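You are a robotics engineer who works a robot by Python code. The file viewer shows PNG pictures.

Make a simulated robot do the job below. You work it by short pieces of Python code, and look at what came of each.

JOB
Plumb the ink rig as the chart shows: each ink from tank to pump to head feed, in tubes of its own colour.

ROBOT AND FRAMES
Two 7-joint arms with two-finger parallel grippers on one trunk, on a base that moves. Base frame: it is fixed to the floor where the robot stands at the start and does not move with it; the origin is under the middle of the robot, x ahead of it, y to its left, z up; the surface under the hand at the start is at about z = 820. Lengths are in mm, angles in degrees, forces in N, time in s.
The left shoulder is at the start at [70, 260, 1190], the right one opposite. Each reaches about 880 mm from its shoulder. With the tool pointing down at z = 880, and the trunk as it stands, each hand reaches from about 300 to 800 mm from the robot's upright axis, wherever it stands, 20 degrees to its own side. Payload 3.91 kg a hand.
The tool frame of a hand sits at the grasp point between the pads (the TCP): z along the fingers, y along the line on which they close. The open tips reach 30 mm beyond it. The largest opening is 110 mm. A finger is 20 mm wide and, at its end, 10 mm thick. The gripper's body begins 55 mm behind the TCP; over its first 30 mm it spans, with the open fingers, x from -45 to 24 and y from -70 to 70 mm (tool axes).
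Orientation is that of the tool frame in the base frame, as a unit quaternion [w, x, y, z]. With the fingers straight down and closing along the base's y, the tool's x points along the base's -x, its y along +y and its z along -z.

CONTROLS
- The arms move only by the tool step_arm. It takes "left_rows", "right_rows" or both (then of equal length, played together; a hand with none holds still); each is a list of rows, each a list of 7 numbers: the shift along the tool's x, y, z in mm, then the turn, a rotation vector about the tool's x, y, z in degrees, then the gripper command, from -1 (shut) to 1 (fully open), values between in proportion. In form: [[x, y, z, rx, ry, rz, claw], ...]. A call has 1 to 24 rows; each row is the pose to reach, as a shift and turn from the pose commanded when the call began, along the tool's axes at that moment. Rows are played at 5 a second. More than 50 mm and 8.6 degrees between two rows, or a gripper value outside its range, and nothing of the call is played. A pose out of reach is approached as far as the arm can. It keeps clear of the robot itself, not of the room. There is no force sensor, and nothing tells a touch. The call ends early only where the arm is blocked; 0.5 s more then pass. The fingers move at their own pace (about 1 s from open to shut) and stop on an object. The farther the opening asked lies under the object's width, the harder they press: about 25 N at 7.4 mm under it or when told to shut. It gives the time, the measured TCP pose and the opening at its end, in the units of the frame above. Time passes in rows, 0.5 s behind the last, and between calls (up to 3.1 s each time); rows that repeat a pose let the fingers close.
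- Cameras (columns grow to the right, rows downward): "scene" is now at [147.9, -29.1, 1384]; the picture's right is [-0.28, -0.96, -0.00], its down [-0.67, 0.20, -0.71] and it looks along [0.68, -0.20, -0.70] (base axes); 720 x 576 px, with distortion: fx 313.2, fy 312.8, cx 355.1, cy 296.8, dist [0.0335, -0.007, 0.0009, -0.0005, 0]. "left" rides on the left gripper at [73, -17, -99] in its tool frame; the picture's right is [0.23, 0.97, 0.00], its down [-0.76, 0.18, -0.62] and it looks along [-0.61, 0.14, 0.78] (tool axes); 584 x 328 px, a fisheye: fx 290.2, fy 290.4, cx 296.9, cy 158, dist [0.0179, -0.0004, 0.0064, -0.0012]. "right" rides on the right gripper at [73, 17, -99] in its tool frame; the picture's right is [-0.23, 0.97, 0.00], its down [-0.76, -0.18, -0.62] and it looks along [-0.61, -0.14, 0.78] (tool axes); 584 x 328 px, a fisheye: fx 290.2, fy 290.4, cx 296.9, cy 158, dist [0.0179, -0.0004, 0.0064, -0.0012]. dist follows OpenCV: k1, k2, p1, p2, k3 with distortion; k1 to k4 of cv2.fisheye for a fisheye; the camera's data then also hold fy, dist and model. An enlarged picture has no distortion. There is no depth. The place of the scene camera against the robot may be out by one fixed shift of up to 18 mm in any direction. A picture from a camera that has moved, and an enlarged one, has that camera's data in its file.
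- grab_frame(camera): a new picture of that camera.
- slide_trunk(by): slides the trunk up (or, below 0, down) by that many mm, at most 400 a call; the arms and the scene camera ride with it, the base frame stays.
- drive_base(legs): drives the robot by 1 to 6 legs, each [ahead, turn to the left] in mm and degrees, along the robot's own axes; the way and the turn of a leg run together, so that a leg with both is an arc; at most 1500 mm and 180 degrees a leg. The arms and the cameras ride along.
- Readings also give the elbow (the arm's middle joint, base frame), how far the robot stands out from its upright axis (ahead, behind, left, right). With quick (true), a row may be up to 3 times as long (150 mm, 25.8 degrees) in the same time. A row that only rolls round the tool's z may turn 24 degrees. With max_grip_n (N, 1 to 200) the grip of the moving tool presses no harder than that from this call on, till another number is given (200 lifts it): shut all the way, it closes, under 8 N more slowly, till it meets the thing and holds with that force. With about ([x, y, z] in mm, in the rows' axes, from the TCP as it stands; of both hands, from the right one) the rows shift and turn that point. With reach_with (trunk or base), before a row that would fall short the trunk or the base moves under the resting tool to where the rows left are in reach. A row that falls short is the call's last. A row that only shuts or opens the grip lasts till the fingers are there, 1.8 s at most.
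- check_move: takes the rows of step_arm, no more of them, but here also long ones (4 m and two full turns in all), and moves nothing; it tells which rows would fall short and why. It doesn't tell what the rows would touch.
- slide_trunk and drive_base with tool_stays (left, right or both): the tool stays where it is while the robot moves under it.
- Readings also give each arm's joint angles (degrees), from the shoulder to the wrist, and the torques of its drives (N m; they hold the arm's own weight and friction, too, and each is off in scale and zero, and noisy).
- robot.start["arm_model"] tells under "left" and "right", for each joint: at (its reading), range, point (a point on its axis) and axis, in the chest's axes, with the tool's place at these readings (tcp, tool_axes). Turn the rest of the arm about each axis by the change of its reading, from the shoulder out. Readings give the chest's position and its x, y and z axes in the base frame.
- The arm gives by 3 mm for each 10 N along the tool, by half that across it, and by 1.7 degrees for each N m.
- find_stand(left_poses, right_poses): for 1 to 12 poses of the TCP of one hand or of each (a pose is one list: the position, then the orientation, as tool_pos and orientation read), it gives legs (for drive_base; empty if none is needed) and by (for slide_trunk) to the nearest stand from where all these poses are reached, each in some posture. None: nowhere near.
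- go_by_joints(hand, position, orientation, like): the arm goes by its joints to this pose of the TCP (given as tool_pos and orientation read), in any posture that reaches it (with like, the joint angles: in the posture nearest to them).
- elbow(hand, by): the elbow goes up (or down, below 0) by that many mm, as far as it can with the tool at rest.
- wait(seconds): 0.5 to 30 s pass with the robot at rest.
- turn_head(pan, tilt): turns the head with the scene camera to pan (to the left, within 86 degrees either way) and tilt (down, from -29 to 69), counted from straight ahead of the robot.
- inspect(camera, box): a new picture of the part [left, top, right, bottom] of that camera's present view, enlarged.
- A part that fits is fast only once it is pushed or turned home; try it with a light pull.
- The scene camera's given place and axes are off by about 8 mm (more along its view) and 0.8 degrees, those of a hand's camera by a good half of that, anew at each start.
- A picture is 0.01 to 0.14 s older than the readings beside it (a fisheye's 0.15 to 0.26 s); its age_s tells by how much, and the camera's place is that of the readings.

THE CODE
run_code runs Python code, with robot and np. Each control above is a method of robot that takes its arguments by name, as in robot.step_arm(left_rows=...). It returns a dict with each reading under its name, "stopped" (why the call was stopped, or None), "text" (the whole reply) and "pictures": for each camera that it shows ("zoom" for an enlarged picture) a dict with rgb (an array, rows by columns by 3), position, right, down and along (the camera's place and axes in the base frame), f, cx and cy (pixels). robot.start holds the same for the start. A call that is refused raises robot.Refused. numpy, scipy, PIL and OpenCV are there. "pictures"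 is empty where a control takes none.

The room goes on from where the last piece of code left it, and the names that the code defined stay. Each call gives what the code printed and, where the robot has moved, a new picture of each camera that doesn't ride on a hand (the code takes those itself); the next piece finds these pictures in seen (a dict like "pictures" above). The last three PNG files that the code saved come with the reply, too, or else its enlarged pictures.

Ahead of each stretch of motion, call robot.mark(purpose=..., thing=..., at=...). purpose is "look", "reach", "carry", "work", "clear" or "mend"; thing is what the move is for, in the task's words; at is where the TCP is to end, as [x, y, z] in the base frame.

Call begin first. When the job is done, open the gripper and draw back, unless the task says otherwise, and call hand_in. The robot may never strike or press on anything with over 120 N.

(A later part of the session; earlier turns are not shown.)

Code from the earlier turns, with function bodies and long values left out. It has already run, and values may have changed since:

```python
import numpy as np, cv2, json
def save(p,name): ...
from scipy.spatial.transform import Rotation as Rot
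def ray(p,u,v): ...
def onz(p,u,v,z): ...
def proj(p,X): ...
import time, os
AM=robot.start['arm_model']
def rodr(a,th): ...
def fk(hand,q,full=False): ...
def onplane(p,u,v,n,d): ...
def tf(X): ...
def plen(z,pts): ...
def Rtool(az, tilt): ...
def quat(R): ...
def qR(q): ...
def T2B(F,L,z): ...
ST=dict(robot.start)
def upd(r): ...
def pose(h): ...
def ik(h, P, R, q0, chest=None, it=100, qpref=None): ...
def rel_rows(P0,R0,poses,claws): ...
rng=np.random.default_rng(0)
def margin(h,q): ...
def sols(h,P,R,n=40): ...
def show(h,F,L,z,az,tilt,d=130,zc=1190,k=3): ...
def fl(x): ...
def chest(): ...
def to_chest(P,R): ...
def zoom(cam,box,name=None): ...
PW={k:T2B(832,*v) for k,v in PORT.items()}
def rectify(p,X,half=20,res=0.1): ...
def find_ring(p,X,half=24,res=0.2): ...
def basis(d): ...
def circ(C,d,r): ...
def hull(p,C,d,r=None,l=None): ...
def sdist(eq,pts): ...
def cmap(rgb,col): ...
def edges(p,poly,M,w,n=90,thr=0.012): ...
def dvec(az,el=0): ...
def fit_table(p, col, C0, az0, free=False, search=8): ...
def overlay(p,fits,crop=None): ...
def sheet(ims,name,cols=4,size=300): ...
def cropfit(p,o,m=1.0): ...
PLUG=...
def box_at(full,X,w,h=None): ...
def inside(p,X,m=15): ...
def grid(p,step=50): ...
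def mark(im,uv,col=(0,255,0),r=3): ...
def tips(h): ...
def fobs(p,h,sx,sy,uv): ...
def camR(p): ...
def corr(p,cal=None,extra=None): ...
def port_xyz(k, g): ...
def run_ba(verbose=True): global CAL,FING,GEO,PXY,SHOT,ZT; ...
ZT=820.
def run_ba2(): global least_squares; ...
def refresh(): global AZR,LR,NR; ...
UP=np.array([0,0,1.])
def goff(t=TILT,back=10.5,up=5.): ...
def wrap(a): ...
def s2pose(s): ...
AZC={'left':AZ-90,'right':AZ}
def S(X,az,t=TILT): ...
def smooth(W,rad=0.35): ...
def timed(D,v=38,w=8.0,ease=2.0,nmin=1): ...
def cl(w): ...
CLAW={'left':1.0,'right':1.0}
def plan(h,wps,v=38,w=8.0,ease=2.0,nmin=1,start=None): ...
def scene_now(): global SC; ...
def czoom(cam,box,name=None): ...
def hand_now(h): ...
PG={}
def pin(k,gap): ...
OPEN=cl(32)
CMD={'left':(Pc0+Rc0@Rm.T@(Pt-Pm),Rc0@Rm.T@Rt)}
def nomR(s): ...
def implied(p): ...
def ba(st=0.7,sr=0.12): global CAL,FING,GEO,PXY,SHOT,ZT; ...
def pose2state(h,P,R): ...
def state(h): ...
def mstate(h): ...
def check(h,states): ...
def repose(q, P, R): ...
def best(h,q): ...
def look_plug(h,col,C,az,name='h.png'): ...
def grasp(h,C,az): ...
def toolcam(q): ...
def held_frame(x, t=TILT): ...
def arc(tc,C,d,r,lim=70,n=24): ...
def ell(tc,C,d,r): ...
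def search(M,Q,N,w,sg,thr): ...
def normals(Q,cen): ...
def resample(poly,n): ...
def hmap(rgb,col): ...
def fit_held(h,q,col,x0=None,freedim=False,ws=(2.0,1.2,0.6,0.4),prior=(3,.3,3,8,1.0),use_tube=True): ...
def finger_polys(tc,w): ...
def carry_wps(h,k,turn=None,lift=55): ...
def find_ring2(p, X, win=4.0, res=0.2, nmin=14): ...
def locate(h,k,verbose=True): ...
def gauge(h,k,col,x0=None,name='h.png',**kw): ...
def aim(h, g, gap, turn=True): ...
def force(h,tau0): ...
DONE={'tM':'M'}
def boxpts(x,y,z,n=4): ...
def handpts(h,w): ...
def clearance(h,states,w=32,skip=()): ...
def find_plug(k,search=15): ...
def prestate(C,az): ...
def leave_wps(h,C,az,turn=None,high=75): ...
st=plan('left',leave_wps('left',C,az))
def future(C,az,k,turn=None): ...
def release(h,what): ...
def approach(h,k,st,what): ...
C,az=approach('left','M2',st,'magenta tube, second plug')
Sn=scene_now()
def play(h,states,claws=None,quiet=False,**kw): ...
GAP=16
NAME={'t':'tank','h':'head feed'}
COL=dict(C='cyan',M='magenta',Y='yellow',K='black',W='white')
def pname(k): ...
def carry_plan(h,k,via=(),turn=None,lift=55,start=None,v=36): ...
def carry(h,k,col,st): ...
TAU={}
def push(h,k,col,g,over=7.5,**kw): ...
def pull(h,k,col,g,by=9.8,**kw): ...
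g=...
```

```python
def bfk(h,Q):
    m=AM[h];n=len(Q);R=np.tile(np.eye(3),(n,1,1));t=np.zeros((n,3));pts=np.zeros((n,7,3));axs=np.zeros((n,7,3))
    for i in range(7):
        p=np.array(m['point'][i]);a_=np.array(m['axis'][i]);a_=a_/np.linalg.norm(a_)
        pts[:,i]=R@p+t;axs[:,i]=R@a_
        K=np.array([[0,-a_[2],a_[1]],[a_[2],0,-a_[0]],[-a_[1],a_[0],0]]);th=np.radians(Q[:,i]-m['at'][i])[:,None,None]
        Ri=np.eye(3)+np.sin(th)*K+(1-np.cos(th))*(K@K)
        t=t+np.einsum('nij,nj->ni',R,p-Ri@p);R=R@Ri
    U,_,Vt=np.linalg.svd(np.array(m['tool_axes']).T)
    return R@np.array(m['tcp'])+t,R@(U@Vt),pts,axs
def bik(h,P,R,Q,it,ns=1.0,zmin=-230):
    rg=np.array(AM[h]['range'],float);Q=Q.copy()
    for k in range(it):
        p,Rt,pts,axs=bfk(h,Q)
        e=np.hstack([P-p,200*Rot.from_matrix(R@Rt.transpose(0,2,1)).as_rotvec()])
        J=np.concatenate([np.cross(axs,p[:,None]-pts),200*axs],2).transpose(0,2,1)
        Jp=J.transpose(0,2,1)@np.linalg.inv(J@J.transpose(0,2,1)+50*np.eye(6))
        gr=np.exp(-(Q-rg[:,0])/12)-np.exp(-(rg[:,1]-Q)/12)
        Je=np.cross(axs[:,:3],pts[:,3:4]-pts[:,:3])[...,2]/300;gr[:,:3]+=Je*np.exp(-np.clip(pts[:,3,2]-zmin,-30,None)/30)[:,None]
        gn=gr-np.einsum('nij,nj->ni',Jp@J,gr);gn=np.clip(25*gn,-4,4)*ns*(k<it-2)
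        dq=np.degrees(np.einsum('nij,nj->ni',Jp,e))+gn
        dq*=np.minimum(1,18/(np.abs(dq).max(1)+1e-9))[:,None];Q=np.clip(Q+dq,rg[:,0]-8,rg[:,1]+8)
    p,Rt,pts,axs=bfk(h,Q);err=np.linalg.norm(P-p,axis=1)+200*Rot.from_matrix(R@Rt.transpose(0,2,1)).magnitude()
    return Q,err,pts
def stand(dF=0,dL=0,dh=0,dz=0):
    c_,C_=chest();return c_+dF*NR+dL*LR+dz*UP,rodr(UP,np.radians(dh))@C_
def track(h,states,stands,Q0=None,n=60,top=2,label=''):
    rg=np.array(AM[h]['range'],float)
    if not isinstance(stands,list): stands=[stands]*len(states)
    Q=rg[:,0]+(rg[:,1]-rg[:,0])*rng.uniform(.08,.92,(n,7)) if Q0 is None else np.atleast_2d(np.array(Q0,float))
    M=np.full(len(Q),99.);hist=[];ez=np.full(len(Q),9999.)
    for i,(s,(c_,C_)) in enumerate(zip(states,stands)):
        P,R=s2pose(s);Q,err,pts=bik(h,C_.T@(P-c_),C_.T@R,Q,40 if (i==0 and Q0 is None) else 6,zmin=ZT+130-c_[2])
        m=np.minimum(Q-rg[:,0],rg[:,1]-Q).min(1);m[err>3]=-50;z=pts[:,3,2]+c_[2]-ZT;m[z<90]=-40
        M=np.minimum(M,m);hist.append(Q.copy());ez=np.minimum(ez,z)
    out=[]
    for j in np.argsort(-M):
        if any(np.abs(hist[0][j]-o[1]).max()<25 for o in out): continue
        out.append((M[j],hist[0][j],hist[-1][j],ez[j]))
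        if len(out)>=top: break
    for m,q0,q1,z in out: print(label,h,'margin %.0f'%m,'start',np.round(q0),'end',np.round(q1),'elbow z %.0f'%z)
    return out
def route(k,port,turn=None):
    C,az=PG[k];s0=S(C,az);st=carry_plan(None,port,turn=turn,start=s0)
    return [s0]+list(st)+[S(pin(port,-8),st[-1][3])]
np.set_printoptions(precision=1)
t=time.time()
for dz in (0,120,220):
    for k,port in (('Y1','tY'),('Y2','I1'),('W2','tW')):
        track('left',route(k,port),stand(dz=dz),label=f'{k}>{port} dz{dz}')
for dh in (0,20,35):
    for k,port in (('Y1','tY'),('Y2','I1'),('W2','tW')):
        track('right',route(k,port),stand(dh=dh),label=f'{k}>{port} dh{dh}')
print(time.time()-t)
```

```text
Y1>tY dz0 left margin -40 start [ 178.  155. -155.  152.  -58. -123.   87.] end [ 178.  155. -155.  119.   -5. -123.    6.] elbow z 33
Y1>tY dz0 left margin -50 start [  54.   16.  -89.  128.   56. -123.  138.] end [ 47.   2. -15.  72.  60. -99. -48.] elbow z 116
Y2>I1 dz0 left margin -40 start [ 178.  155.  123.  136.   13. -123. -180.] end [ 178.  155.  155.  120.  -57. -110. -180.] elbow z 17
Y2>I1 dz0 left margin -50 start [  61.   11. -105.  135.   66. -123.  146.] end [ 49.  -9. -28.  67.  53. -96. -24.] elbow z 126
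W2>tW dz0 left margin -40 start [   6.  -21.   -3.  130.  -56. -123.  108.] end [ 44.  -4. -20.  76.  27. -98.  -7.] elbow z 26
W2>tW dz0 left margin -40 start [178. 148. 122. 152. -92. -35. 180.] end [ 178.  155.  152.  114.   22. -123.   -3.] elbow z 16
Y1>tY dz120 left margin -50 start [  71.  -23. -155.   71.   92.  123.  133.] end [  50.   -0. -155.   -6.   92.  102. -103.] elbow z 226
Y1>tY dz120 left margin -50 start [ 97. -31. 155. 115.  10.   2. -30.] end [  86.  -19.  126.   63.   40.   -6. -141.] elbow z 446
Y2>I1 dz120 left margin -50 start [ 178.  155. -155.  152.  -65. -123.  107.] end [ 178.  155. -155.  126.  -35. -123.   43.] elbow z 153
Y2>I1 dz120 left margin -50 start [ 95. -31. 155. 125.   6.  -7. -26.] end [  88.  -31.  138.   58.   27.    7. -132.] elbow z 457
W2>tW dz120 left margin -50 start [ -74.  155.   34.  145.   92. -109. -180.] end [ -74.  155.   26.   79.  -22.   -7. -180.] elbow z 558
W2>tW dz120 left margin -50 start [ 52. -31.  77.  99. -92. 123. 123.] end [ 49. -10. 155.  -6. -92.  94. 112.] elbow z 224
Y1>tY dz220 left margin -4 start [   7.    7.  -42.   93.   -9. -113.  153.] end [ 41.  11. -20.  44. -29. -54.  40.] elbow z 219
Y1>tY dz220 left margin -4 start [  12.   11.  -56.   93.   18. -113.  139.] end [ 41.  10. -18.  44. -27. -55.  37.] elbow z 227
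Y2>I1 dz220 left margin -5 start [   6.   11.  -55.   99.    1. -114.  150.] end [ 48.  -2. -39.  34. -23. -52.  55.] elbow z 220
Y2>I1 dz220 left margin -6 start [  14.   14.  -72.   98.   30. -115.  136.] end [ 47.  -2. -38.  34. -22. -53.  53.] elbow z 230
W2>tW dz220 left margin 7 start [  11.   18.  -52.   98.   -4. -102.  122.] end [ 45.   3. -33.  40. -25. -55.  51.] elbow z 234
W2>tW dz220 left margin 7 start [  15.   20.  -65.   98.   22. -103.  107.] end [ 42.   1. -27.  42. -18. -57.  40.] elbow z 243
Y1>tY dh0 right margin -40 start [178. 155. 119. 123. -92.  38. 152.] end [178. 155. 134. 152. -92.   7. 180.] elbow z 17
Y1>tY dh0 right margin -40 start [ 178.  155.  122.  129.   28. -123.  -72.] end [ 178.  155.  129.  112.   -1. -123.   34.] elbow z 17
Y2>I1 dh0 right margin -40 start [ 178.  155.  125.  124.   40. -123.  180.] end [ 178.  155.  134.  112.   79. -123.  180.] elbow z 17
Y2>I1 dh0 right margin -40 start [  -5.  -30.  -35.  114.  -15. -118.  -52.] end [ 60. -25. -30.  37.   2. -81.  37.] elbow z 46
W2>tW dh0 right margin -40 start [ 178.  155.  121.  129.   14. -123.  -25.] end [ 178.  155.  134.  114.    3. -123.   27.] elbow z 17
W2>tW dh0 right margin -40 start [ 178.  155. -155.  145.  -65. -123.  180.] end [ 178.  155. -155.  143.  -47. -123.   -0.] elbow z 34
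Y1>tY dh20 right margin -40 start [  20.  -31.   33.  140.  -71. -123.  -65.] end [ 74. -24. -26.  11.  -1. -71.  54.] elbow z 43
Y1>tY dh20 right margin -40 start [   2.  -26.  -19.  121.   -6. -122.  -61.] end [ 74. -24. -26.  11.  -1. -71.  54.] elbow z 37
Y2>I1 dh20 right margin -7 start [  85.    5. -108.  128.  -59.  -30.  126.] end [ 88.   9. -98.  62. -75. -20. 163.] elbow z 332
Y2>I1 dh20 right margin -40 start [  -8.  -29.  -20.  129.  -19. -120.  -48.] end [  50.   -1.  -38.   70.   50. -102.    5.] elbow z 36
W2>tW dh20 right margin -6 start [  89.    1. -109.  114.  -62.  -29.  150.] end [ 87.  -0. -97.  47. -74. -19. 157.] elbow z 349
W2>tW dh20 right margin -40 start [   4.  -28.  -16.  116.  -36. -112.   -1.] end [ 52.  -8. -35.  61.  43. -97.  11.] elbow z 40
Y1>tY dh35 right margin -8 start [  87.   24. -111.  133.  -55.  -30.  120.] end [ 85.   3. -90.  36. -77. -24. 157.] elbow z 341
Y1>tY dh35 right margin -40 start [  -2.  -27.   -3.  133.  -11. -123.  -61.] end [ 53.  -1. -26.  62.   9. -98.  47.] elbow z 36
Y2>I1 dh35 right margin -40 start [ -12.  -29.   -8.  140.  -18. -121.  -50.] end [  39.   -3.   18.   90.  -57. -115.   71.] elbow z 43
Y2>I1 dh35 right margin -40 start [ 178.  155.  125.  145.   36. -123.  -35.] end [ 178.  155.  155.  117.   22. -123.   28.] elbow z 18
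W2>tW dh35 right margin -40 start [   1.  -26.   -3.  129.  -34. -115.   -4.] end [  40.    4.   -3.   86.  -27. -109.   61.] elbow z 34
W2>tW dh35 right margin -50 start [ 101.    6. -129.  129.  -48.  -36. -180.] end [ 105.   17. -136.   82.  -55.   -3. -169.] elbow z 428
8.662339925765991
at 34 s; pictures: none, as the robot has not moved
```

```python
def bik(h,P,R,Q,it,ns=1.0,zmin=-230):
    rg=np.array(AM[h]['range'],float);Q=Q.copy()
    for k in range(it):
        p,Rt,pts,axs=bfk(h,Q)
        e=np.hstack([P-p,200*Rot.from_matrix(R@Rt.transpose(0,2,1)).as_rotvec()])
        J=np.concatenate([np.cross(axs,p[:,None]-pts),200*axs],2).transpose(0,2,1)
        Jp=J.transpose(0,2,1)@np.linalg.inv(J@J.transpose(0,2,1)+(400 if k<it-6 else 10)*np.eye(6))
        nv=np.linalg.svd(J)[2][:,-1]
        gr=np.exp(-np.clip(Q-rg[:,0],-20,None)/12)-np.exp(-np.clip(rg[:,1]-Q,-20,None)/12)
        Je=np.cross(axs[:,:3],pts[:,3:4]-pts[:,:3])[...,2]/300;gr[:,:3]+=Je*np.exp(-np.clip(pts[:,3,2]-zmin,-30,None)/30)[:,None]
        gn=np.clip(15*(gr*nv).sum(1),-4,4)[:,None]*nv*ns*(k<it-2)
        dq=np.degrees(np.einsum('nij,nj->ni',Jp,e))+gn
        dq*=np.minimum(1,18/(np.abs(dq).max(1)+1e-9))[:,None];Q=np.clip(Q+dq,rg[:,0]-20,rg[:,1]+20)
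    p,Rt,pts,axs=bfk(h,Q);err=np.linalg.norm(P-p,axis=1)+200*Rot.from_matrix(R@Rt.transpose(0,2,1)).magnitude()
    return Q,err,pts
def track(h,states,stands,Q0=None,n=80,top=2,label=''):
    rg=np.array(AM[h]['range'],float)
    if not isinstance(stands,list): stands=[stands]*len(states)
    Q=rg[:,0]+(rg[:,1]-rg[:,0])*rng.uniform(.08,.92,(n,7)) if Q0 is None else np.atleast_2d(np.array(Q0,float))
    M=np.full(len(Q),99.);hist=[];ez=np.full(len(Q),9999.);wj=np.zeros((len(Q),2),int)
    for i,(s,(c_,C_)) in enumerate(zip(states,stands)):
        P,R=s2pose(s);Q,err,pts=bik(h,C_.T@(P-c_),C_.T@R,Q,50 if (i==0 and Q0 is None) else 6,zmin=ZT+130-c_[2])
        mm=np.minimum(Q-rg[:,0],rg[:,1]-Q);m=mm.min(1);m[err>3]=-50;z=pts[:,3,2]+c_[2]-ZT;m[z<90]=-40
        wj[m<M]=np.c_[mm.argmin(1)+1,np.full(len(Q),i)][m<M]
        M=np.minimum(M,m);hist.append(Q.copy());ez=np.minimum(ez,z)
    out=[]
    for j in np.argsort(-M):
        if any(np.abs(hist[0][j]-o[1]).max()<35 for o in out) or (out and M[j]<-15): continue
        out.append((M[j],hist[0][j],hist[-1][j],ez[j],wj[j]))
        if len(out)>=top: break
    for m,q0,q1,z,w in out: print(label,h,'margin %.0f'%m,'J,row',w,'start',np.round(q0),'end',np.round(q1),'elbow z %.0f'%z)
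    return out
print(AM['left']['axis'][6],AM['right']['axis'][6])
for dz in (0,120,220):
    for k,port in (('Y1','tY'),('Y2','I1'),('W2','tW')):
        track('left',route(k,port),stand(dz=dz),label=f'{k}>{port} dz{dz}')
for dh in (0,20,35):
    for k,port in (('Y1','tY'),('Y2','I1'),('W2','tW')):
        track('right',route(k,port),stand(dh=dh),label=f'{k}>{port} dh{dh}')
```

```text
[0.0001, 0.0001, 1.0] [0.0004, -0.0004, -1.0]
Y1>tY dz0 left margin -40 J,row [1 0] start [ 190.  167.  133.  125.    7. -135.  141.] end [ 190.  167.  165.   98.   30. -117.  -17.] elbow z 7
Y2>I1 dz0 left margin -11 J,row [ 7 18] start [ 101.  -10. -126.  129.  -67.    4.  -39.] end [ 108.   -6. -154.   72.  -27.   11. -183.] elbow z 424
W2>tW dz0 left margin -13 J,row [ 7 14] start [ 103.   -3. -132.  128.  -70.   -9.  -77.] end [ 110.   -1. -156.   76.  -24.    9. -185.] elbow z 439
Y1>tY dz120 left margin -50 J,row [6 2] start [  16.   12.  -55.  110.   15. -131.  141.] end [ 36.  -0.   2.  68.   1. -81.  -4.] elbow z 135
Y2>I1 dz120 left margin -12 J,row [ 7 18] start [  81.   -9. -133.  112.  -72.   -8.  -49.] end [  92.   -9. -158.   59.  -23.    8. -184.] elbow z 414
W2>tW dz120 left margin -11 J,row [6 2] start [   9.   14.  -42.  115.  -10. -120.  117.] end [ 38.  -4. -14.  65.   1. -80.  13.] elbow z 129
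W2>tW dz120 left margin -11 J,row [6 2] start [  23.   23.  -69.  114.   26. -120.  107.] end [ 37.  -5. -14.  65.   7. -80.   6.] elbow z 162
Y1>tY dz220 left margin -4 J,row [6 2] start [   7.    7.  -42.   93.   -7. -113.  152.] end [ 42.  11. -22.  43. -30. -53.  42.] elbow z 219
Y1>tY dz220 left margin -5 J,row [6 2] start [  15.   12.  -63.   92.   31. -114.  132.] end [ 40.   9. -16.  45. -25. -56.  33.] elbow z 232
Y2>I1 dz220 left margin -5 J,row [6 3] start [   7.   12.  -58.   99.    7. -114.  147.] end [ 48.  -2. -39.  34. -23. -53.  55.] elbow z 221
W2>tW dz220 left margin 7 J,row [6 2] start [  12.   18.  -54.   98.    0. -102.  120.] end [ 44.   2. -32.  41. -23. -55.  49.] elbow z 235
W2>tW dz220 left margin 6 J,row [6 2] start [  18.   20.  -72.   97.   36. -103.   99.] end [ 41.  -1. -22.  43. -11. -59.  31.] elbow z 245
Y1>tY dh0 right margin -40 J,row [1 0] start [ 190.  167.  124.  118.   34. -135.  -71.] end [ 190.  167.  129.   92.   -3. -135.   45.] elbow z 6
Y2>I1 dh0 right margin -16 J,row [ 3 18] start [  84.   -9. -105.  112.  -57.  -18.  107.] end [  88.  -35. -163.   18.  -41.   40.  177.] elbow z 326
W2>tW dh0 right margin -40 J,row [1 0] start [ 190.  167.  123.  117.   18. -123.  -24.] end [ 190.  167.  134.   96.    2. -135.   38.] elbow z 6
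Y1>tY dh20 right margin -40 J,row [6 0] start [  33.    4.  -70.  119.   77. -128.  -76.] end [ 73. -24. -26.  11.   0. -71.  53.] elbow z 60
Y2>I1 dh20 right margin -7 J,row [ 7 14] start [  87.    4. -110.  128.  -56.  -30.  127.] end [ 88.   9. -98.  62. -75. -19. 163.] elbow z 344
Y2>I1 dh20 right margin -13 J,row [6 3] start [  42.    7.  -92.  128.   86. -123.  -55.] end [  50.   -1.  -39.   70.   50. -103.    4.] elbow z 90
W2>tW dh20 right margin -6 J,row [7 9] start [  90.    1. -110.  115.  -61.  -29.  150.] end [ 87.  -0. -98.  47. -74. -18. 157.] elbow z 351
W2>tW dh20 right margin -9 J,row [6 3] start [  43.    3.  -84.  113.   82. -119.  -34.] end [ 52.  -8. -36.  60.  44. -97.   9.] elbow z 99
Y1>tY dh35 right margin -8 J,row [ 7 13] start [  86.   24. -109.  133.  -56.  -30.  120.] end [ 86.   3. -92.  36. -77. -22. 158.] elbow z 336
Y1>tY dh35 right margin -14 J,row [6 3] start [  40.   21.  -83.  134.   88. -124.  -60.] end [ 55.  -3. -32.  56.  43. -97.  19.] elbow z 93
Y2>I1 dh35 right margin -12 J,row [ 6 11] start [  46.   20. -102.  142.   85. -114.  -32.] end [  43.   22.  -40.   91.   55. -115.   11.] elbow z 115
W2>tW dh35 right margin -11 J,row [6 6] start [  47.   19.  -90.  128.   80. -116.  -13.] end [  46.   15.  -39.   83.   51. -111.   14.] elbow z 119
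at 34 s; pictures: none, as the robot has not moved
```

```python
def carry_plan(h,k,via=(),turn=None,lift=55,start=None,v=36,res=0.05,pw=1.0,hi=22,back=60):
    s0=state(h) if start is None else start;az1=s0[3]+(wrap(AZR-s0[3]) if turn is None else turn+wrap(AZR-s0[3]-turn))
    pts=[s0[:3]+lift*UP]+[np.array(x) for x in via]+[pin(k,GAP+back)+UP*hi]
    if len(pts)==2: pts.insert(1,(pts[0]+pts[1])/2)
    d=np.r_[0,np.cumsum([np.linalg.norm(b_-a_) for a_,b_ in zip(pts[:-1],pts[1:])])];d=(d/d[-1])**pw*(1-res)
    return plan(h,[S(x,s0[3]+u*(az1-s0[3])) for x,u in zip(pts,d)]+[S(pin(k,GAP),az1)],v=v,start=s0)
def route(k,port,**kw):
    C,az=PG[k];s0=S(C,az);st=carry_plan(None,port,start=s0,**kw)
    return [prestate(C,az),s0]+list(st)+[S(pin(port,-8),st[-1][3])]
Sn=scene_now()
PG['W1']=(onz(Sn,305,353,ZT+6),AZR+5);find_plug('W1');find_plug('W2');find_plug('Y1');find_plug('Y2');find_plug('M3');find_plug('M4')
czoom('scene',[235,325,355,445],'a.png');czoom('scene',[340,365,460,470],'b.png');czoom('scene',[480,375,590,455],'c.png')
for dh in (10,20,30,40):
    for k,port in (('Y1','tY'),('Y2','I1'),('W2','tW'),('W2','I3')):
        track('right',route(k,port,res=.2,pw=1.6),stand(dh=dh),label=f'{k}>{port} dh{dh}',top=1,n=40)
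for k,port in (('W1','tW'),('W1','I3'),('C1','tC'),('C2','I2')): track('left',route(k,port),stand(),label=f'{k}>{port}',top=1,n=40)
```

```text
W1 scene [578.4 129.4 824.8] az 6.4 moved 1.5 rms 0.15 n 86
W2 scene [484.4 213.7 824.8] az 68.8 moved 1.1 rms 0.10 n 87
Y1 scene [443.9 180.1 824.8] az 104.9 moved 1.1 rms 0.11 n 81
Y2 scene [398.  165.4 824.8] az 99.5 moved 1.0 rms 0.05 n 81
M3 scene [ 599.2 -141.9  824.8] az -67.9 moved 1.1 rms 0.09 n 80
M4 scene [ 557.6 -154.1  824.8] az -72.5 moved 0.8 rms 0.07 n 81
Y1>tY dh10 right margin -40 J,row [1 0] start [ 190.  167.  127.  124.   38. -135.  -66.] end [ 190.  167.  134.   92.    0. -135.   46.] elbow z 6
Y2>I1 dh10 right margin 12 J,row [ 7 16] start [  91.   -2. -107.  123.  -55.  -21.  120.] end [  88.  -10. -103.   39.  -70.  -12.  150.] elbow z 345
W2>tW dh10 right margin -4 J,row [ 2 15] start [  91.   -7. -106.  109.  -61.  -23.  143.] end [  88.  -27. -140.   18.  -58.   24.  162.] elbow z 339
W2>I3 dh10 right margin 6 J,row [ 7 13] start [  89.   -6. -103.  108.  -64.  -24.  142.] end [  91.   11. -104.   69.  -69.  -16.  158.] elbow z 343
Y1>tY dh20 right margin -40 J,row [6 0] start [   5.  -25.  -21.  124.   -2. -126.  -60.] end [ 73. -23. -26.  12.   0. -71.  53.] elbow z 34
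Y2>I1 dh20 right margin 2 J,row [ 7 16] start [  92.    5. -110.  132.  -56.  -27.  130.] end [ 89.   9. -99.  62. -75. -19. 163.] elbow z 351
W2>tW dh20 right margin 2 J,row [ 7 11] start [  94.    1. -110.  118.  -61.  -27.  155.] end [ 88.  -1. -99.  47. -74. -17. 158.] elbow z 352
W2>I3 dh20 right margin -2 J,row [ 7 13] start [  94.    1. -110.  118.  -61.  -27.  155.] end [  91.   27. -103.   84.  -73.  -20.  167.] elbow z 366
Y1>tY dh30 right margin -40 J,row [1 0] start [ 190.  167. -167.  160.   -9. -135.  -50.] end [ 190.  167. -167.  102.  -38. -135.   74.] elbow z 16
Y2>I1 dh30 right margin -8 J,row [ 7 17] start [  95.    9. -116.  140.  -55.  -35.  142.] end [ 88.  25. -98.  78. -79. -23. 174.] elbow z 358
W2>tW dh30 right margin -8 J,row [ 7 11] start [  96.    8. -113.  127.  -63.  -31.  166.] end [ 88.  17. -96.  67. -79. -22. 170.] elbow z 353
W2>I3 dh30 right margin -9 J,row [ 7 13] start [  97.    8. -115.  128.  -61.  -31.  167.] end [  92.   43. -104.   97.  -75.  -23.  174.] elbow z 376
Y1>tY dh40 right margin -3 J,row [ 7 16] start [  93.   28. -114.  141.  -55.  -32.  128.] end [ 86.  13. -92.  50. -80. -24. 166.] elbow z 344
Y2>I1 dh40 right margin -11 J,row [ 6 10] start [  50.   26. -107.  150.   78. -113.  -17.] end [  40.   29.  -38.   96.   56. -118.   13.] elbow z 123
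W2>tW dh40 right margin -11 J,row [6 7] start [  48.   25.  -90.  137.   71. -118.    0.] end [  43.   22.  -38.   89.   53. -115.   15.] elbow z 127
W2>I3 dh40 right margin -11 J,row [ 6 12] start [  50.   25.  -94.  137.   75. -118.    0.] end [  28.   41.  -28.  109.   64. -121.    3.] elbow z 124
W1>tW left margin -12 J,row [6 4] start [  51.   20.  -86.  124.   61. -124.   33.] end [ 48.  -5. -26.  69.  57. -98. -32.] elbow z 122
W1>I3 left margin -7 J,row [ 7 13] start [ 105.    3. -126.  123.  -64.  -25. -147.] end [ 103.  -20. -152.   55.  -34.   20. -179.] elbow z 423
C1>tC left margin -0 J,row [4 3] start [  86.   73. -106.  143.  -57.   -7.   64.] end [  92.   38. -109.   67.  -55.   -3.  120.] elbow z 340
C2>I2 left margin -8 J,row [4 4] start [  90.   76. -115.  150.  -55.  -12.   64.] end [  91.   -2. -106.   55.  -64.   -9.  147.] elbow z 345
at 34 s; pictures: a.png, b.png, c.png
```

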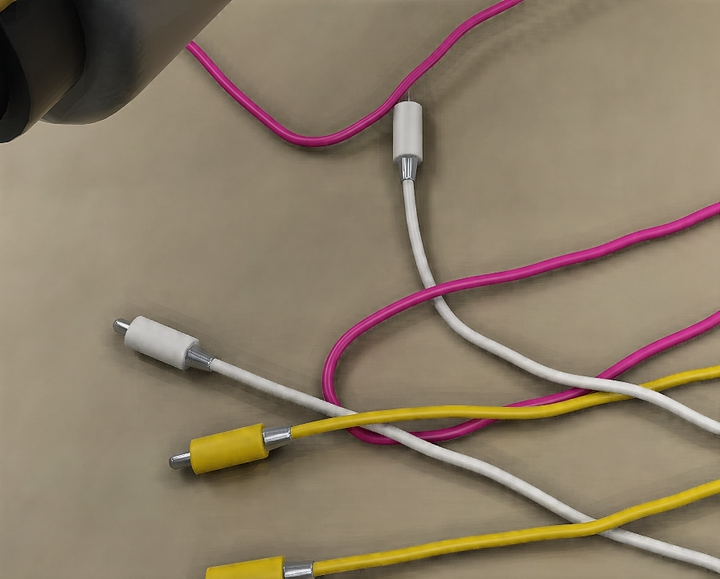

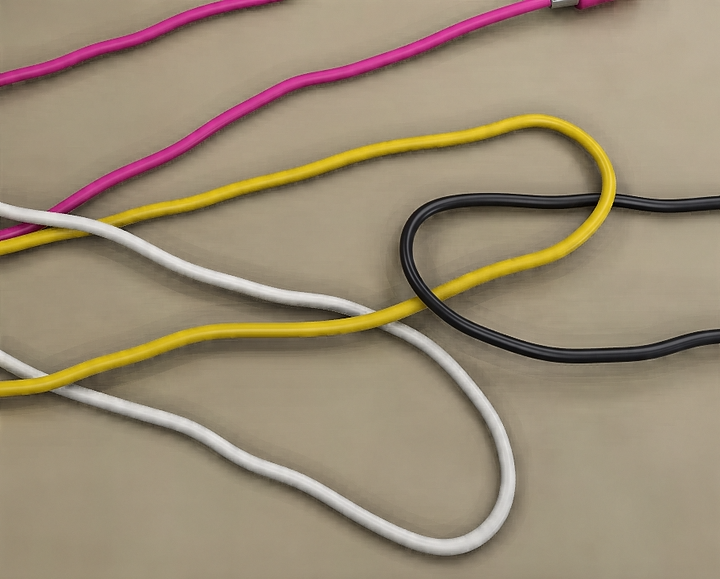

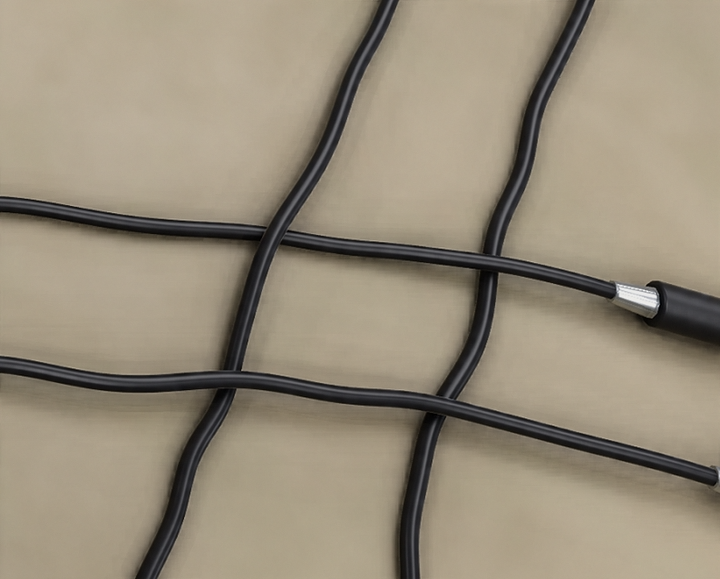

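```python
import io,contextlib
def survey(jobs,dhs,dzs,dF=0,n=30):
    for h,k,port in jobs:
        rt=route(k,port,res=.15,pw=1.3,lift=45);rt=rt[:2]+rt[3:-1:2]+rt[-1:];print(h,k,port)
        for dz in dzs:
            line=[]
            for dh in dhs:
                with contextlib.redirect_stdout(io.StringIO()): o=track(h,rt,stand(dF=dF,dh=dh,dz=dz),n=n,top=1)[0]
                line.append('%4.0f(J%d r%-2d q3=%4.0f q7=%4.0f)'%(o[0],o[4][0],o[4][1],o[2][2],o[2][6]) if o[0]>-12 else ' '*29)
            print('  dz%-4d'%dz,' '.join(line))
t=time.time()
survey([('left','W1','I3'),('right','W1','I3'),('left','W2','tW'),('right','W2','tW'),('left','Y1','tY'),('left','Y2','I1'),('right','Y2','I1'),('left','C1','tC'),('left','C2','I2')],(-30,-15,0,15,30),(0,100,170,235))
print(time.time()-t)
```

```text
left W1 I3
  dz0      -7(J2 r4  q3= 138 q7=-134)   -4(J7 r7  q3=-145 q7=-176)   -7(J7 r7  q3=-152 q7=-179)                                                            
  dz100     4(J6 r4  q3= -21 q7=   1)    5(J6 r3  q3= -25 q7=   1)   10(J6 r2  q3= -35 q7=  59)                                                            
  dz170    19(J4 r2  q3=  -8 q7=  45)   19(J6 r3  q3= -26 q7=  52)    6(J2 r7  q3= -41 q7=  57)                                                            
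  dz235    30(J4 r2  q3= -10 q7=  30)   29(J2 r7  q3= -49 q7=  84)                                                                                          
right W1 I3
  dz0                                    -7(J2 r7  q3= -28 q7=  34)   -3(J6 r2  q3= -31 q7=  -9)   -5(J7 r7  q3=-145 q7=-177)   -5(J7 r7  q3=-137 q7=-177)
  dz100                                                                12(J2 r7  q3= -28 q7=  34)    9(J6 r3  q3= -18 q7=  31)    4(J6 r3  q3= -16 q7=   3)
  dz170                                                                14(J2 r7  q3= -41 q7=  63)   21(J6 r3  q3= -24 q7=  62)   17(J6 r3  q3=  -3 q7=  40)
  dz235                                                                                              28(J2 r2  q3= -46 q7=  84)   29(J6 r3  q3= -26 q7=  91)
left W2 tW
  dz0     -11(J4 r2  q3= 125 q7=-157)                                                                                                                        
  dz100    -9(J5 r7  q3= -12 q7= -46)                                                               -9(J6 r2  q3= -25 q7=  26)                              
  dz170     1(J6 r2  q3=  24 q7=  22)   -2(J6 r2  q3=  -0 q7=  23)   -1(J6 r2  q3= -22 q7=  40)                                                            
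  dz235    12(J6 r2  q3=  15 q7=  35)    9(J6 r2  q3= -16 q7=  52)   10(J6 r2  q3= -34 q7=  48)                                                            
right W2 tW
  dz0                                                                                                 4(J7 r6  q3=-104 q7= 151)   -9(J6 r3  q3= -40 q7=  10)
  dz100                                                                                               6(J2 r2  q3= -31 q7=  44)    9(J6 r3  q3= -28 q7=   7)
  dz170                                                                                               8(J2 r8  q3= -37 q7=  60)   19(J2 r1  q3= -22 q7=  28)
  dz235                                                                                                                            30(J2 r8  q3= -39 q7=  83)
left Y1 tY
  dz0     -11(J2 r0  q3= 111 q7=-169)                                                                                                                        
  dz100   -11(J2 r0  q3= 114 q7=-158)                                                                                                                        
  dz170   -10(J2 r0  q3= 114 q7=-146)                                                               -9(J6 r2  q3= -10 q7=   4)                              
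  dz235     0(J6 r2  q3=  36 q7=  26)   -2(J6 r2  q3=   2 q7=  40)   -1(J6 r2  q3= -33 q7=  52)                                                            
left Y2 I1
  dz0                                   -11(J7 r9  q3=-150 q7=-183)  -11(J7 r10 q3=-154 q7=-183)                                                            
  dz100                                                               -12(J7 r10 q3=-158 q7=-184)                                                            
  dz170                                 -12(J7 r10 q3=-156 q7=-184)                                                                                          
  dz235    -0(J6 r3  q3=   1 q7=  56)   -2(J6 r2  q3= -25 q7=  62)   -2(J6 r2  q3= -43 q7=  57)                                                            
right Y2 I1
  dz0                                                                                                 4(J7 r8  q3=-102 q7= 158)  -10(J7 r8  q3= -98 q7= 174)
  dz100                                                                                              16(J7 r8  q3= -96 q7= 145)    6(J2 r2  q3= -20 q7=  37)
  dz170                                                                                              16(J2 r10 q3= -82 q7= 122)   16(J7 r8  q3= -81 q7= 147)
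  dz235                                                                                              10(J2 r10 q3= -33 q7=  50)   28(J5 r7  q3= -69 q7= 126)
left C1 tC
  dz0      -6(J4 r2  q3= -15 q7= 124)   -5(J4 r2  q3=  16 q7= 142)    0(J4 r2  q3=-104 q7= 118)   12(J4 r2  q3=-111 q7= 107)                              
  dz100     6(J4 r2  q3= -79 q7= 118)    7(J4 r2  q3= -88 q7= 113)   13(J4 r2  q3= -77 q7=  98)   12(J4 r9  q3=-135 q7= 119)                              
  dz170    17(J4 r2  q3= -78 q7= 115)   18(J4 r2  q3= -28 q7=  81)   24(J4 r2  q3= -61 q7=  79)                                                            
  dz235    28(J4 r2  q3= -78 q7= 113)   30(J4 r2  q3= -21 q7=  63)   12(J4 r9  q3= -94 q7=  90)                                                            
left C2 I2
  dz0                                                                  -7(J4 r2  q3=-109 q7= 148)                                                            
  dz100    -0(J4 r3  q3= -88 q7= 158)    1(J4 r3  q3= -98 q7= 150)    7(J4 r2  q3=-100 q7= 133)                                                            
  dz170    11(J4 r3  q3= -69 q7= 140)   12(J5 r7  q3= -64 q7= 118)   16(J2 r10 q3= -71 q7=  99)                                                            
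  dz235    22(J4 r3  q3= -74 q7= 131)   24(J4 r3  q3= -45 q7=  84)                                                                                          
63.96559166908264
at 34 s; pictures: none, as the robot has not moved
```

```python
survey([('right','W1','I3'),('right','W2','tW'),('right','Y1','tY'),('right','Y2','tY'),('right','Y2','I1')],(30,35,40,45,50),(100,150,190))
```

```text
right W1 I3
  dz100     5(J6 r3  q3= -10 q7=  14)    4(J6 r0  q3=  -6 q7=  11)    3(J6 r3  q3=  -8 q7=  -1)    3(J6 r2  q3=  -1 q7=  -1)    3(J6 r2  q3=   1 q7=  -7)
  dz150    13(J6 r3  q3=  -5 q7=  24)   12(J6 r3  q3=  -2 q7=   9)   12(J6 r2  q3=   9 q7=  22)   12(J6 r2  q3=  12 q7=   8)   12(J6 r2  q3=  17 q7=  -3)
  dz190    20(J6 r3  q3=  -5 q7=  20)   20(J6 r2  q3=   3 q7=  30)   19(J6 r2  q3=   9 q7=  20)   19(J6 r2  q3=  20 q7=  38)   19(J6 r2  q3=  26 q7=  14)
right W2 tW
  dz100    11(J6 r3  q3= -28 q7=   9)   10(J6 r5  q3= -27 q7=  12)    7(J6 r5  q3= -27 q7=  10)    6(J6 r6  q3= -24 q7=  12)    6(J2 r2  q3=  10 q7=  63)
  dz150    17(J2 r1  q3= -21 q7=  10)   20(J6 r5  q3= -21 q7=  23)   19(J2 r2  q3= -15 q7=  42)   18(J6 r6  q3= -11 q7=  37)   17(J6 r6  q3=  -5 q7=  36)
  dz190    21(J2 r3  q3= -29 q7=  71)   21(J2 r3  q3= -22 q7=  60)   22(J2 r2  q3= -15 q7=  31)   22(J2 r2  q3= -10 q7=  36)   22(J2 r0  q3=  -5 q7=  31)
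right Y1 tY
  dz100     4(J4 r9  q3= -50 q7= 104)   10(J7 r7  q3= -89 q7= 144)    5(J7 r8  q3= -84 q7= 153)    3(J6 r3  q3= -24 q7=  15)    4(J6 r3  q3= -23 q7=  17)
  dz150     7(J2 r1  q3= -27 q7=  54)   13(J4 r10 q3= -61 q7= 115)   15(J5 r7  q3= -80 q7= 142)   12(J2 r1  q3= -16 q7=  16)   12(J6 r2  q3= -15 q7=  16)
  dz190                                  13(J4 r10 q3= -41 q7=  83)   19(J4 r10 q3= -66 q7= 123)   18(J7 r8  q3= -75 q7= 141)   15(J5 r7  q3= -65 q7= 144)
right Y2 tY
  dz100     6(J2 r2  q3= -27 q7=  45)    7(J7 r7  q3= -90 q7= 144)    7(J2 r3  q3= -24 q7=  51)    6(J4 r2  q3= -19 q7=  54)    3(J4 r2  q3= -14 q7=  54)
  dz150     8(J2 r9  q3= -27 q7=  54)   13(J4 r10 q3= -61 q7= 115)   16(J6 r3  q3= -17 q7=  19)   14(J4 r2  q3= -16 q7=  17)   11(J4 r2  q3= -16 q7=  19)
  dz190                                  12(J4 r10 q3= -41 q7=  83)   18(J5 r7  q3= -68 q7= 124)   17(J7 r7  q3= -75 q7= 141)   15(J5 r7  q3= -67 q7= 145)
right Y2 I1
  dz100     6(J2 r2  q3= -20 q7=  37)    6(J6 r3  q3= -13 q7=  42)    7(J6 r5  q3= -24 q7=   8)    6(J4 r3  q3=   1 q7=  43)    1(J4 r3  q3= -15 q7=  10)
  dz150    15(J6 r3  q3= -19 q7=   3)   15(J2 r1  q3= -18 q7=   6)   16(J6 r3  q3= -16 q7=   7)   13(J4 r3  q3= -11 q7=   9)   10(J4 r3  q3=  -6 q7=   9)
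  dz190    20(J5 r8  q3= -79 q7= 142)   17(J5 r8  q3= -75 q7= 146)   15(J5 r8  q3= -68 q7= 148)   13(J5 r8  q3= -62 q7= 151)   11(J5 r8  q3= -55 q7= 153)
at 34 s; pictures: none, as the robot has not moved
```

```python
def park_plan(h,X,az):
    s0=state(h);az1=s0[3]+wrap(az-s0[3])
    return plan(h,[S(s0[:3]+28*UP-14*NR,s0[3]),S(s0[:3]+60*UP-90*NR,s0[3]+0.05*(az1-s0[3])),S(X,az1)],v=45)
st=park_plan('left',T2B(520,370,950),AZR-70);print(len(st),check('left',st),clearance('left',st,skip=['I4']))
assert check('left',st)=='every row is in reach'
release('left','magenta plug in pump 4 IN')
robot.mark(purpose='clear',thing='magenta plug in pump 4 IN',at=fl(s2pose(st[-1])[0]))
play('left',st)
Sn=scene_now();czoom('scene',[170,215,450,400],'a.png')
robot.mark(purpose='look',thing='room to the left of the robot',at=fl(CMD['left'][0]))
r=upd(robot.turn_head(pan=80,tilt=40));print(ST['left_elbow'],ST['stands out'])
```

```text
15 every row is in reach {'fing-rig': (15.4, 0), 'fing-table': (50.3, 0), 'fing-plug': (212.0, 10), 'body-rig': (15.1, 0), 'body-table': (123.3, 0), 'body-plug': (227.6, 9)}
left rows 15 t 39.4 err [-0.2  0.6 -0.3  0.3 -0.1] w 31.8 q [102.  74. -98. 126. -69.  12.  75.]
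[502.6, 491.3, 1217.1] [470.0, 284.0, 686.0, 584.0]
at 41 s; pictures: scene, a.png
```

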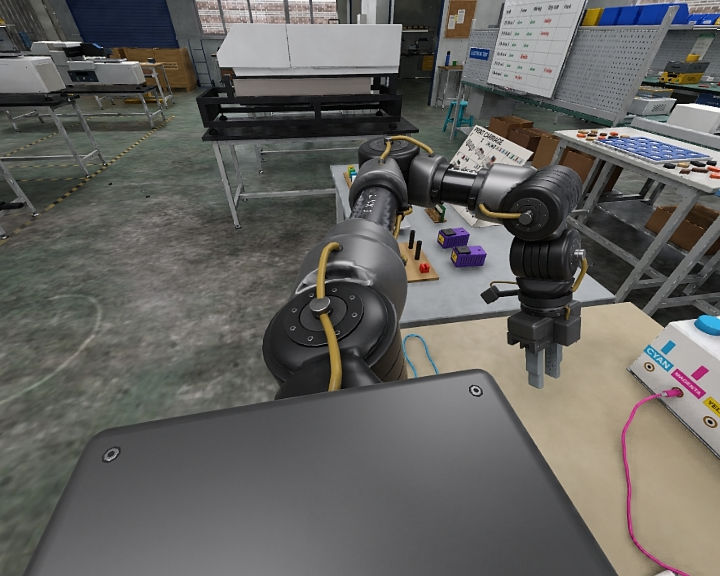

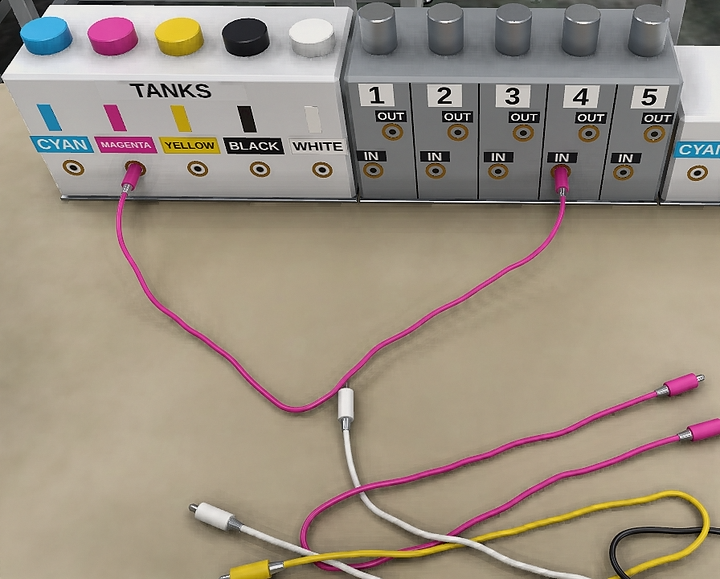

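```python
def rebase(old):
    # arms rode along with the chest
    c0,C0=old;c1,C1=chest();dR=C1@C0.T;dh=np.degrees(np.arctan2(dR[1,0],dR[0,0]))
    for h in('left','right'):
        P,R=pose(h);AZC[h]+=dh
        if h in CMD:
            Pp,Rp=c1+dR@(CMD[h][0]-c0),dR@CMD[h][1];print(h,'ridden vs read',Pp-P,np.degrees(Rot.from_matrix(Rp@R.T).as_rotvec()))
            CMD[h]=((P+Pp)/2,Rot.from_matrix([R,Rp]).mean().as_matrix()) if np.linalg.norm(Pp-P)<4 else (P,R)
        else: CMD[h]=(P,R)
C,az=PG['W1']
robot.mark(purpose='reach',thing='white tube, first plug',at=fl(s2pose(S(C,az))[0]))
old=chest()
r=upd(robot.slide_trunk(by=180));print(r['stopped'],ST['chest position'])
r=upd(robot.drive_base(legs=[[0,39]]));print(r['stopped'],ST['robot x, y, heading'])
r=upd(robot.turn_head(pan=-40,tilt=58));rebase(old);print(r['text'])
```

```text
None [101.9, -17.9, 1370.2]
None [100.3, -22.5, 19.2]
left ridden vs read [ 0.5 -0.9 -2.1] [-0.2  0.  -0.1]
time_s: 48.9
left_tool_pos: [375.9, 460.3, 1156.5]
left_orientation: [0.179, 0.426, 0.883, -0.085]
left_width: 31.8
left_joint angles: [103.8, 73.5, -99.7, 126.5, -68.4, 11.7, 75.1]
left_joint torques: [12.32, -3.48, 6.95, -0.43, 0.63, 0.15, -0.12]
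left_elbow: [89.4, 631.6, 1397.2]
right_tool_pos: [601.5, -306.9, 1398.1]
right_orientation: [0.0, -0.167, 0.986, 0.0]
right_width: 109.5
right_joint angles: [-5.7, 138.9, 21.1, 114.0, -74.8, 48.0, 133.0]
right_joint torques: [11.2, 12.22, 5.55, -4.88, 0.12, 0.05, -0.03]
right_elbow: [384.9, -448.0, 1658.3]
trunk travel left (down, up): [-880.0, 60.0]
robot x, y, heading: [100.3, -22.5, 19.1]
stands out: [470.0, 284.0, 686.0, 583.0]
chest position: [100.2, -17.5, 1369.4]
chest axes: [[0.9441, 0.3296, -0.0001], [-0.3296, 0.9441, 0.0], [0.0001, 0.0001, 1.0]]
head pan, tilt: [-39.9, 58.0]
at 49 s; pictures: scene
```

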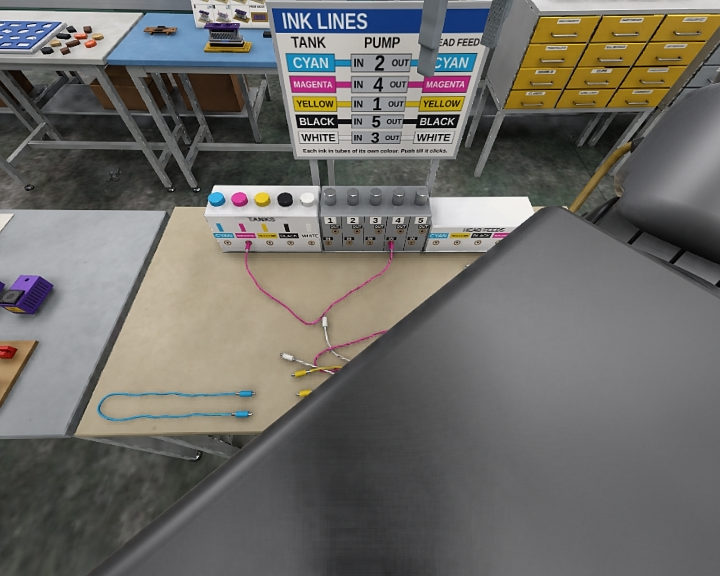

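```python
for k in ('C1','W2','Y1','W1'): old_=PG[k];find_plug(k);PG[k]=old_
C,az=PG['W1'];hov=S(C+110*UP-35*dvec(az),az)
o=track('right',[hov]+route('W1','I3',lift=45),stand(),top=3)
def goj(h,s,like):
    P,R=s2pose(s);r=upd(robot.go_by_joints(hand=h,position=fl(P),orientation=quat(R),like=fl(like)))
    CMD[h]=(P,R);AZC[h]=s[3];print(r['stopped'],'t',r['time_s'],'err',pose(h)[0]-P,'q',np.round(ST[h+'_joint angles']),'elbow',ST[h+'_elbow'])
    assert not r['stopped'] and np.linalg.norm(pose(h)[0]-P)<6
```

```text
C1 scene [400.2 295.9 824.8] az -89.8 moved 3.2 rms 0.05 n 84
W2 scene [486.1 210.  824.8] az 68.7 moved 4.1 rms 0.05 n 88
Y1 scene [445.4 176.4 824.8] az 104.5 moved 4.0 rms 0.03 n 90
W1 scene [580.1 125.6 824.8] az 6.6 moved 4.1 rms 0.09 n 81
 right margin 1 J,row [6 0] start [  10.   21.  -41.  126.   -1. -114.   76.] end [ 11.  13.   9.  92.   6. -85.  25.] elbow z 187
 right margin 0 J,row [6 0] start [  29.   31.  -74.  126.   35. -115.   72.] end [ 13.  11.   5.  90.  34. -84.   0.] elbow z 191
 right margin 0 J,row [6 0] start [  -0.   -1.  -11.  126.  -42. -115.   82.] end [ 11.  16.  13.  91. -25. -85.  52.] elbow z 172
at 49 s; pictures: s.png
```

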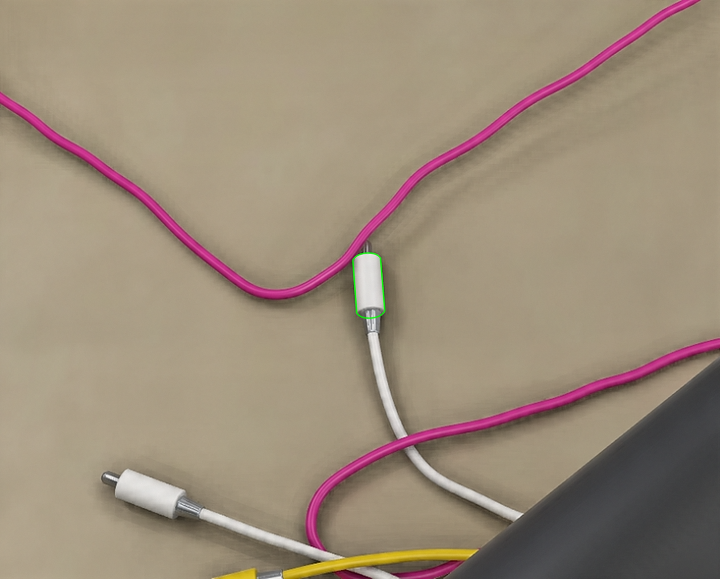

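```python
hov=S(C+80*UP-15*dvec(az),az,12)
o=track('right',[hov]+route('W1','I3',lift=45),stand(),top=2)
goj('right',hov,o[0][1])
st=plan('right',[prestate(C,az)],v=14,nmin=6)
print(check('right',list(st)+route('W1','I3',lift=45)[1:]))
play('right',st,cl(26))
C,az=look_plug('right','W',C,az)
```

```text
right margin 3 J,row [6 0] start [   5.   10.  -23.  118.    2. -112.   54.] end [ 11.  13.   9.  92.   4. -85.  27.] elbow z 179
 right margin 1 J,row [6 0] start [  15.   22.  -47.  117.   37. -114.   45.] end [ 13.  11.   5.  91.  30. -84.   4.] elbow z 191
Traceback (most recent call last):
  File "code43", line 4, in <module>
    goj('right',hov,o[0][1])
    ~~~^^^^^^^^^^^^^^^^^^^^^
  File "code42", line 6, in goj
    P,R=s2pose(s);r=upd(robot.go_by_joints(hand=h,position=fl(P),orientation=quat(R),like=fl(like)))
                        ~~~~~~~~~~~~~~~~~~^^^^^^^^^^^^^^^^^^^^^^^^^^^^^^^^^^^^^^^^^^^^^^^^^^^^^^^^^
Refused: it found no way there; nothing moved
at 49 s; pictures: scene
```

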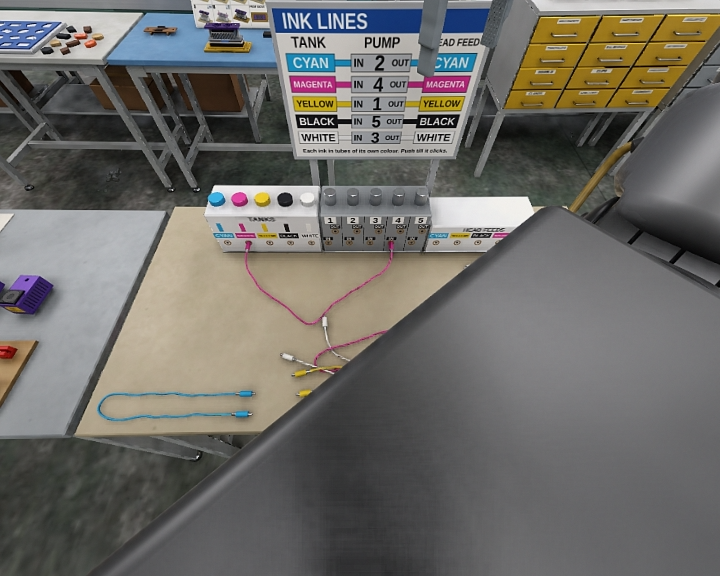

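```python
print(state('right'),AZC)
rt=route('W1','I3',lift=45)
hov=S(C+90*UP-40*dvec(az),az,33)
st=plan('right',[hov,prestate(C,az)],v=45)
print(len(st),check('right',st));print(check('right',list(st[::2])+rt[::2]))
o=track('right',list(st),stand(),Q0=ST['right_joint angles'])
o=track('right',[hov]+rt,stand(),top=4)
q0=np.array(ST['right_joint angles']);c_,C_=chest()
for oo in o:
    Q=q0+np.linspace(0,1,30)[:,None]*(oo[1]-q0);p_,R_,pts,_=bfk('right',Q);X=p_@C_.T+c_
    d=X[-1]-X[0];d/=np.linalg.norm(d);dev=np.linalg.norm(np.cross(X-X[0],d),axis=1);print(np.round(oo[1]),dev.max(),X[:,2].min()-X[-1,2])
```

```text
[ 603.  -306.4 1368.6   19.2    0. ] {'left': np.float64(-51.60399333189493), 'right': np.float64(18.77426275879667)}
16 right hand would fall short: row 5, 6, 7, 8, 9, 10, 11, 12, 13, 14, 15, 16 (row 5: joint 2, 7 at its end (1 is at the shoulder); short by 22.0 mm and 2.0 degrees; another posture of the arm reaches the last pose; with reach_with the robot looks for a place from which the rows are in reach)
right hand would fall short: row 3, 4, 5, 6, 7, 8, 9, 10, 11, 12, 13, 14, 15 (row 3: joint 2, 7 at its end (1 is at the shoulder); short by 22.0 mm and 2.0 degrees; another posture of the arm reaches the last pose; with reach_with the robot looks for a place from which the rows are in reach)
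 right margin -50 J,row [7 6] start [ -5. 139.  20. 116. -71.  47. 137.] end [-86. 167.  52. 111. -81. -38. 192.] elbow z 551
 right margin 4 J,row [6 0] start [  27.   31.  -75.  124.    6. -111.   99.] end [ 12.  12.   6.  91.  24. -85.   9.] elbow z 190
 right margin 4 J,row [6 0] start [   9.   21.  -43.  124.  -31. -111.  106.] end [ 11.  14.  11.  92. -12. -85.  41.] elbow z 183
 right margin -7 J,row [ 7 14] start [  85.  -10. -145.  122.  -81.  -38.  -93.] end [  89.   40. -147.   90.  -33.  -24. -179.] elbow z 428
 right margin -8 J,row [2 0] start [ -5. -31. -13. 122.  88. -39. -66.] end [ 36. -14.  46.  85.  69. -55. -76.] elbow z 203
[  27.   31.  -75.  124.    6. -111.   99.] 239.34408042794863 -1.5271431762163274
[   9.   21.  -43.  124.  -31. -111.  106.] 243.26877759229993 -12.055516646628462
[  85.  -10. -145.  122.  -81.  -38.  -93.] 207.58640138916306 -38.14964878159776
[ -5. -31. -13. 122.  88. -39. -66.] 190.83016253078523 0.0
at 49 s; pictures: scene
```

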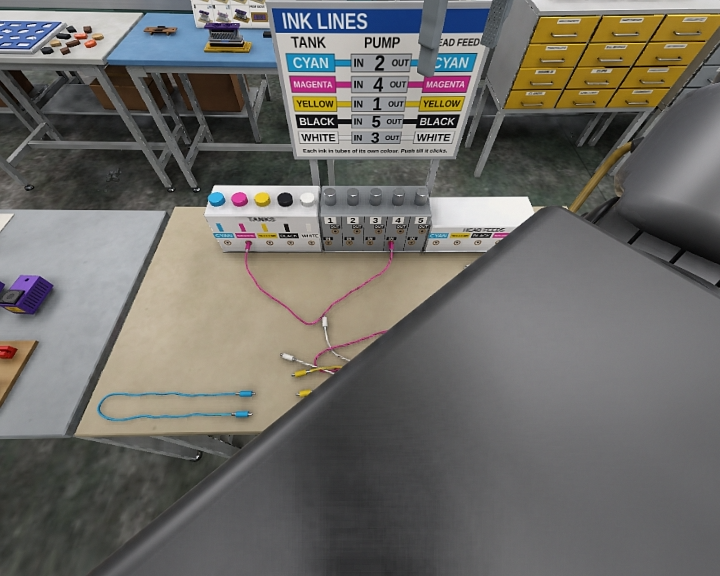

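```python
def jdev(h,q1):
    q0=np.array(ST[h+'_joint angles']);c_,C_=chest();Q=q0+np.linspace(0,1,30)[:,None]*(q1-q0);p_,R_,pts,_=bfk(h,Q);X=p_@C_.T+c_
    d=X[-1]-X[0];Ld=np.linalg.norm(d);d/=Ld;u=np.clip((X-X[0])@d,0,Ld)
    return np.linalg.norm(X-X[0]-u[:,None]*d,axis=1).max(),X[:,2].min()-min(X[-1,2],X[0,2]),X
res_=[]
c_,C_=chest();rg=np.array(AM['right']['range'],float)
for dF in (-60,0,60):
  for dL in (-200,-100,0):
    for dz in (100,160):
      for tl in (25,45):
        for da in (0,40):
          s=S(C+dF*NR+dL*LR+dz*UP,az+da,tl);P,R=s2pose(s)
          Q=np.array([[27,31,-75,124,6,-111,99],[9,21,-43,124,-31,-111,106],[40,50,-90,120,-20,-80,120.],[20,60,-60,120,-50,-70,130.]])
          Q,err,pts=bik('right',C_.T@(P-c_),C_.T@R,Q,25,zmin=ZT+130-c_[2])
          for q,e in zip(Q,err):
              m=margin('right',q).min()
              if e<1 and m>6: dv,sk,X=jdev('right',q);res_.append((dv,sk,m,(dF,dL,dz,tl,da),q,s))
res_.sort(key=lambda t:t[0])
for t_ in res_[:14]: print(round(t_[0]),round(t_[1]),round(t_[2]),t_[3],np.round(t_[4]))
```

```text
68 0 6 (60, -200, 160, 45, 40) [-43.  50.  20. 138. -34. -40.  69.]
79 0 7 (60, -200, 160, 45, 40) [ -5.  87. -63. 137.  30. -40.  62.]
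80 0 16 (60, -200, 100, 45, 40) [-39.  39.  16. 128. -30. -36.  52.]
80 0 7 (60, -200, 160, 45, 40) [ -0.  87. -68. 137.  31. -40.  61.]
94 0 6 (60, -200, 160, 45, 40) [  30.   88. -100.  138.   33.  -40.   61.]
94 0 16 (60, -200, 100, 45, 40) [ -2.  79. -69. 128.  32. -37.  58.]
94 0 16 (60, -200, 100, 45, 40) [ -1.  79. -70. 128.  33. -37.  58.]
100 0 9 (0, -200, 100, 45, 40) [-17.  73. -63. 135.  46. -39.  39.]
100 0 9 (0, -200, 100, 45, 40) [-25.  71. -52. 135.  42. -39.  40.]
103 0 16 (60, -100, 100, 45, 40) [-17.  50. -20. 128.  -8. -52.  55.]
106 0 7 (60, -100, 160, 45, 40) [ -9.  61. -22. 137. -23. -58.  78.]
107 0 16 (60, -200, 100, 45, 40) [  32.   80. -109.  128.   41.  -37.   59.]
112 0 10 (0, -100, 100, 45, 40) [-18.  50. -38. 134.  24. -56.  32.]
113 0 7 (60, -100, 160, 45, 40) [  5.  69. -47. 137.  -3. -58.  75.]
at 49 s; pictures: none, as the robot has not moved
```

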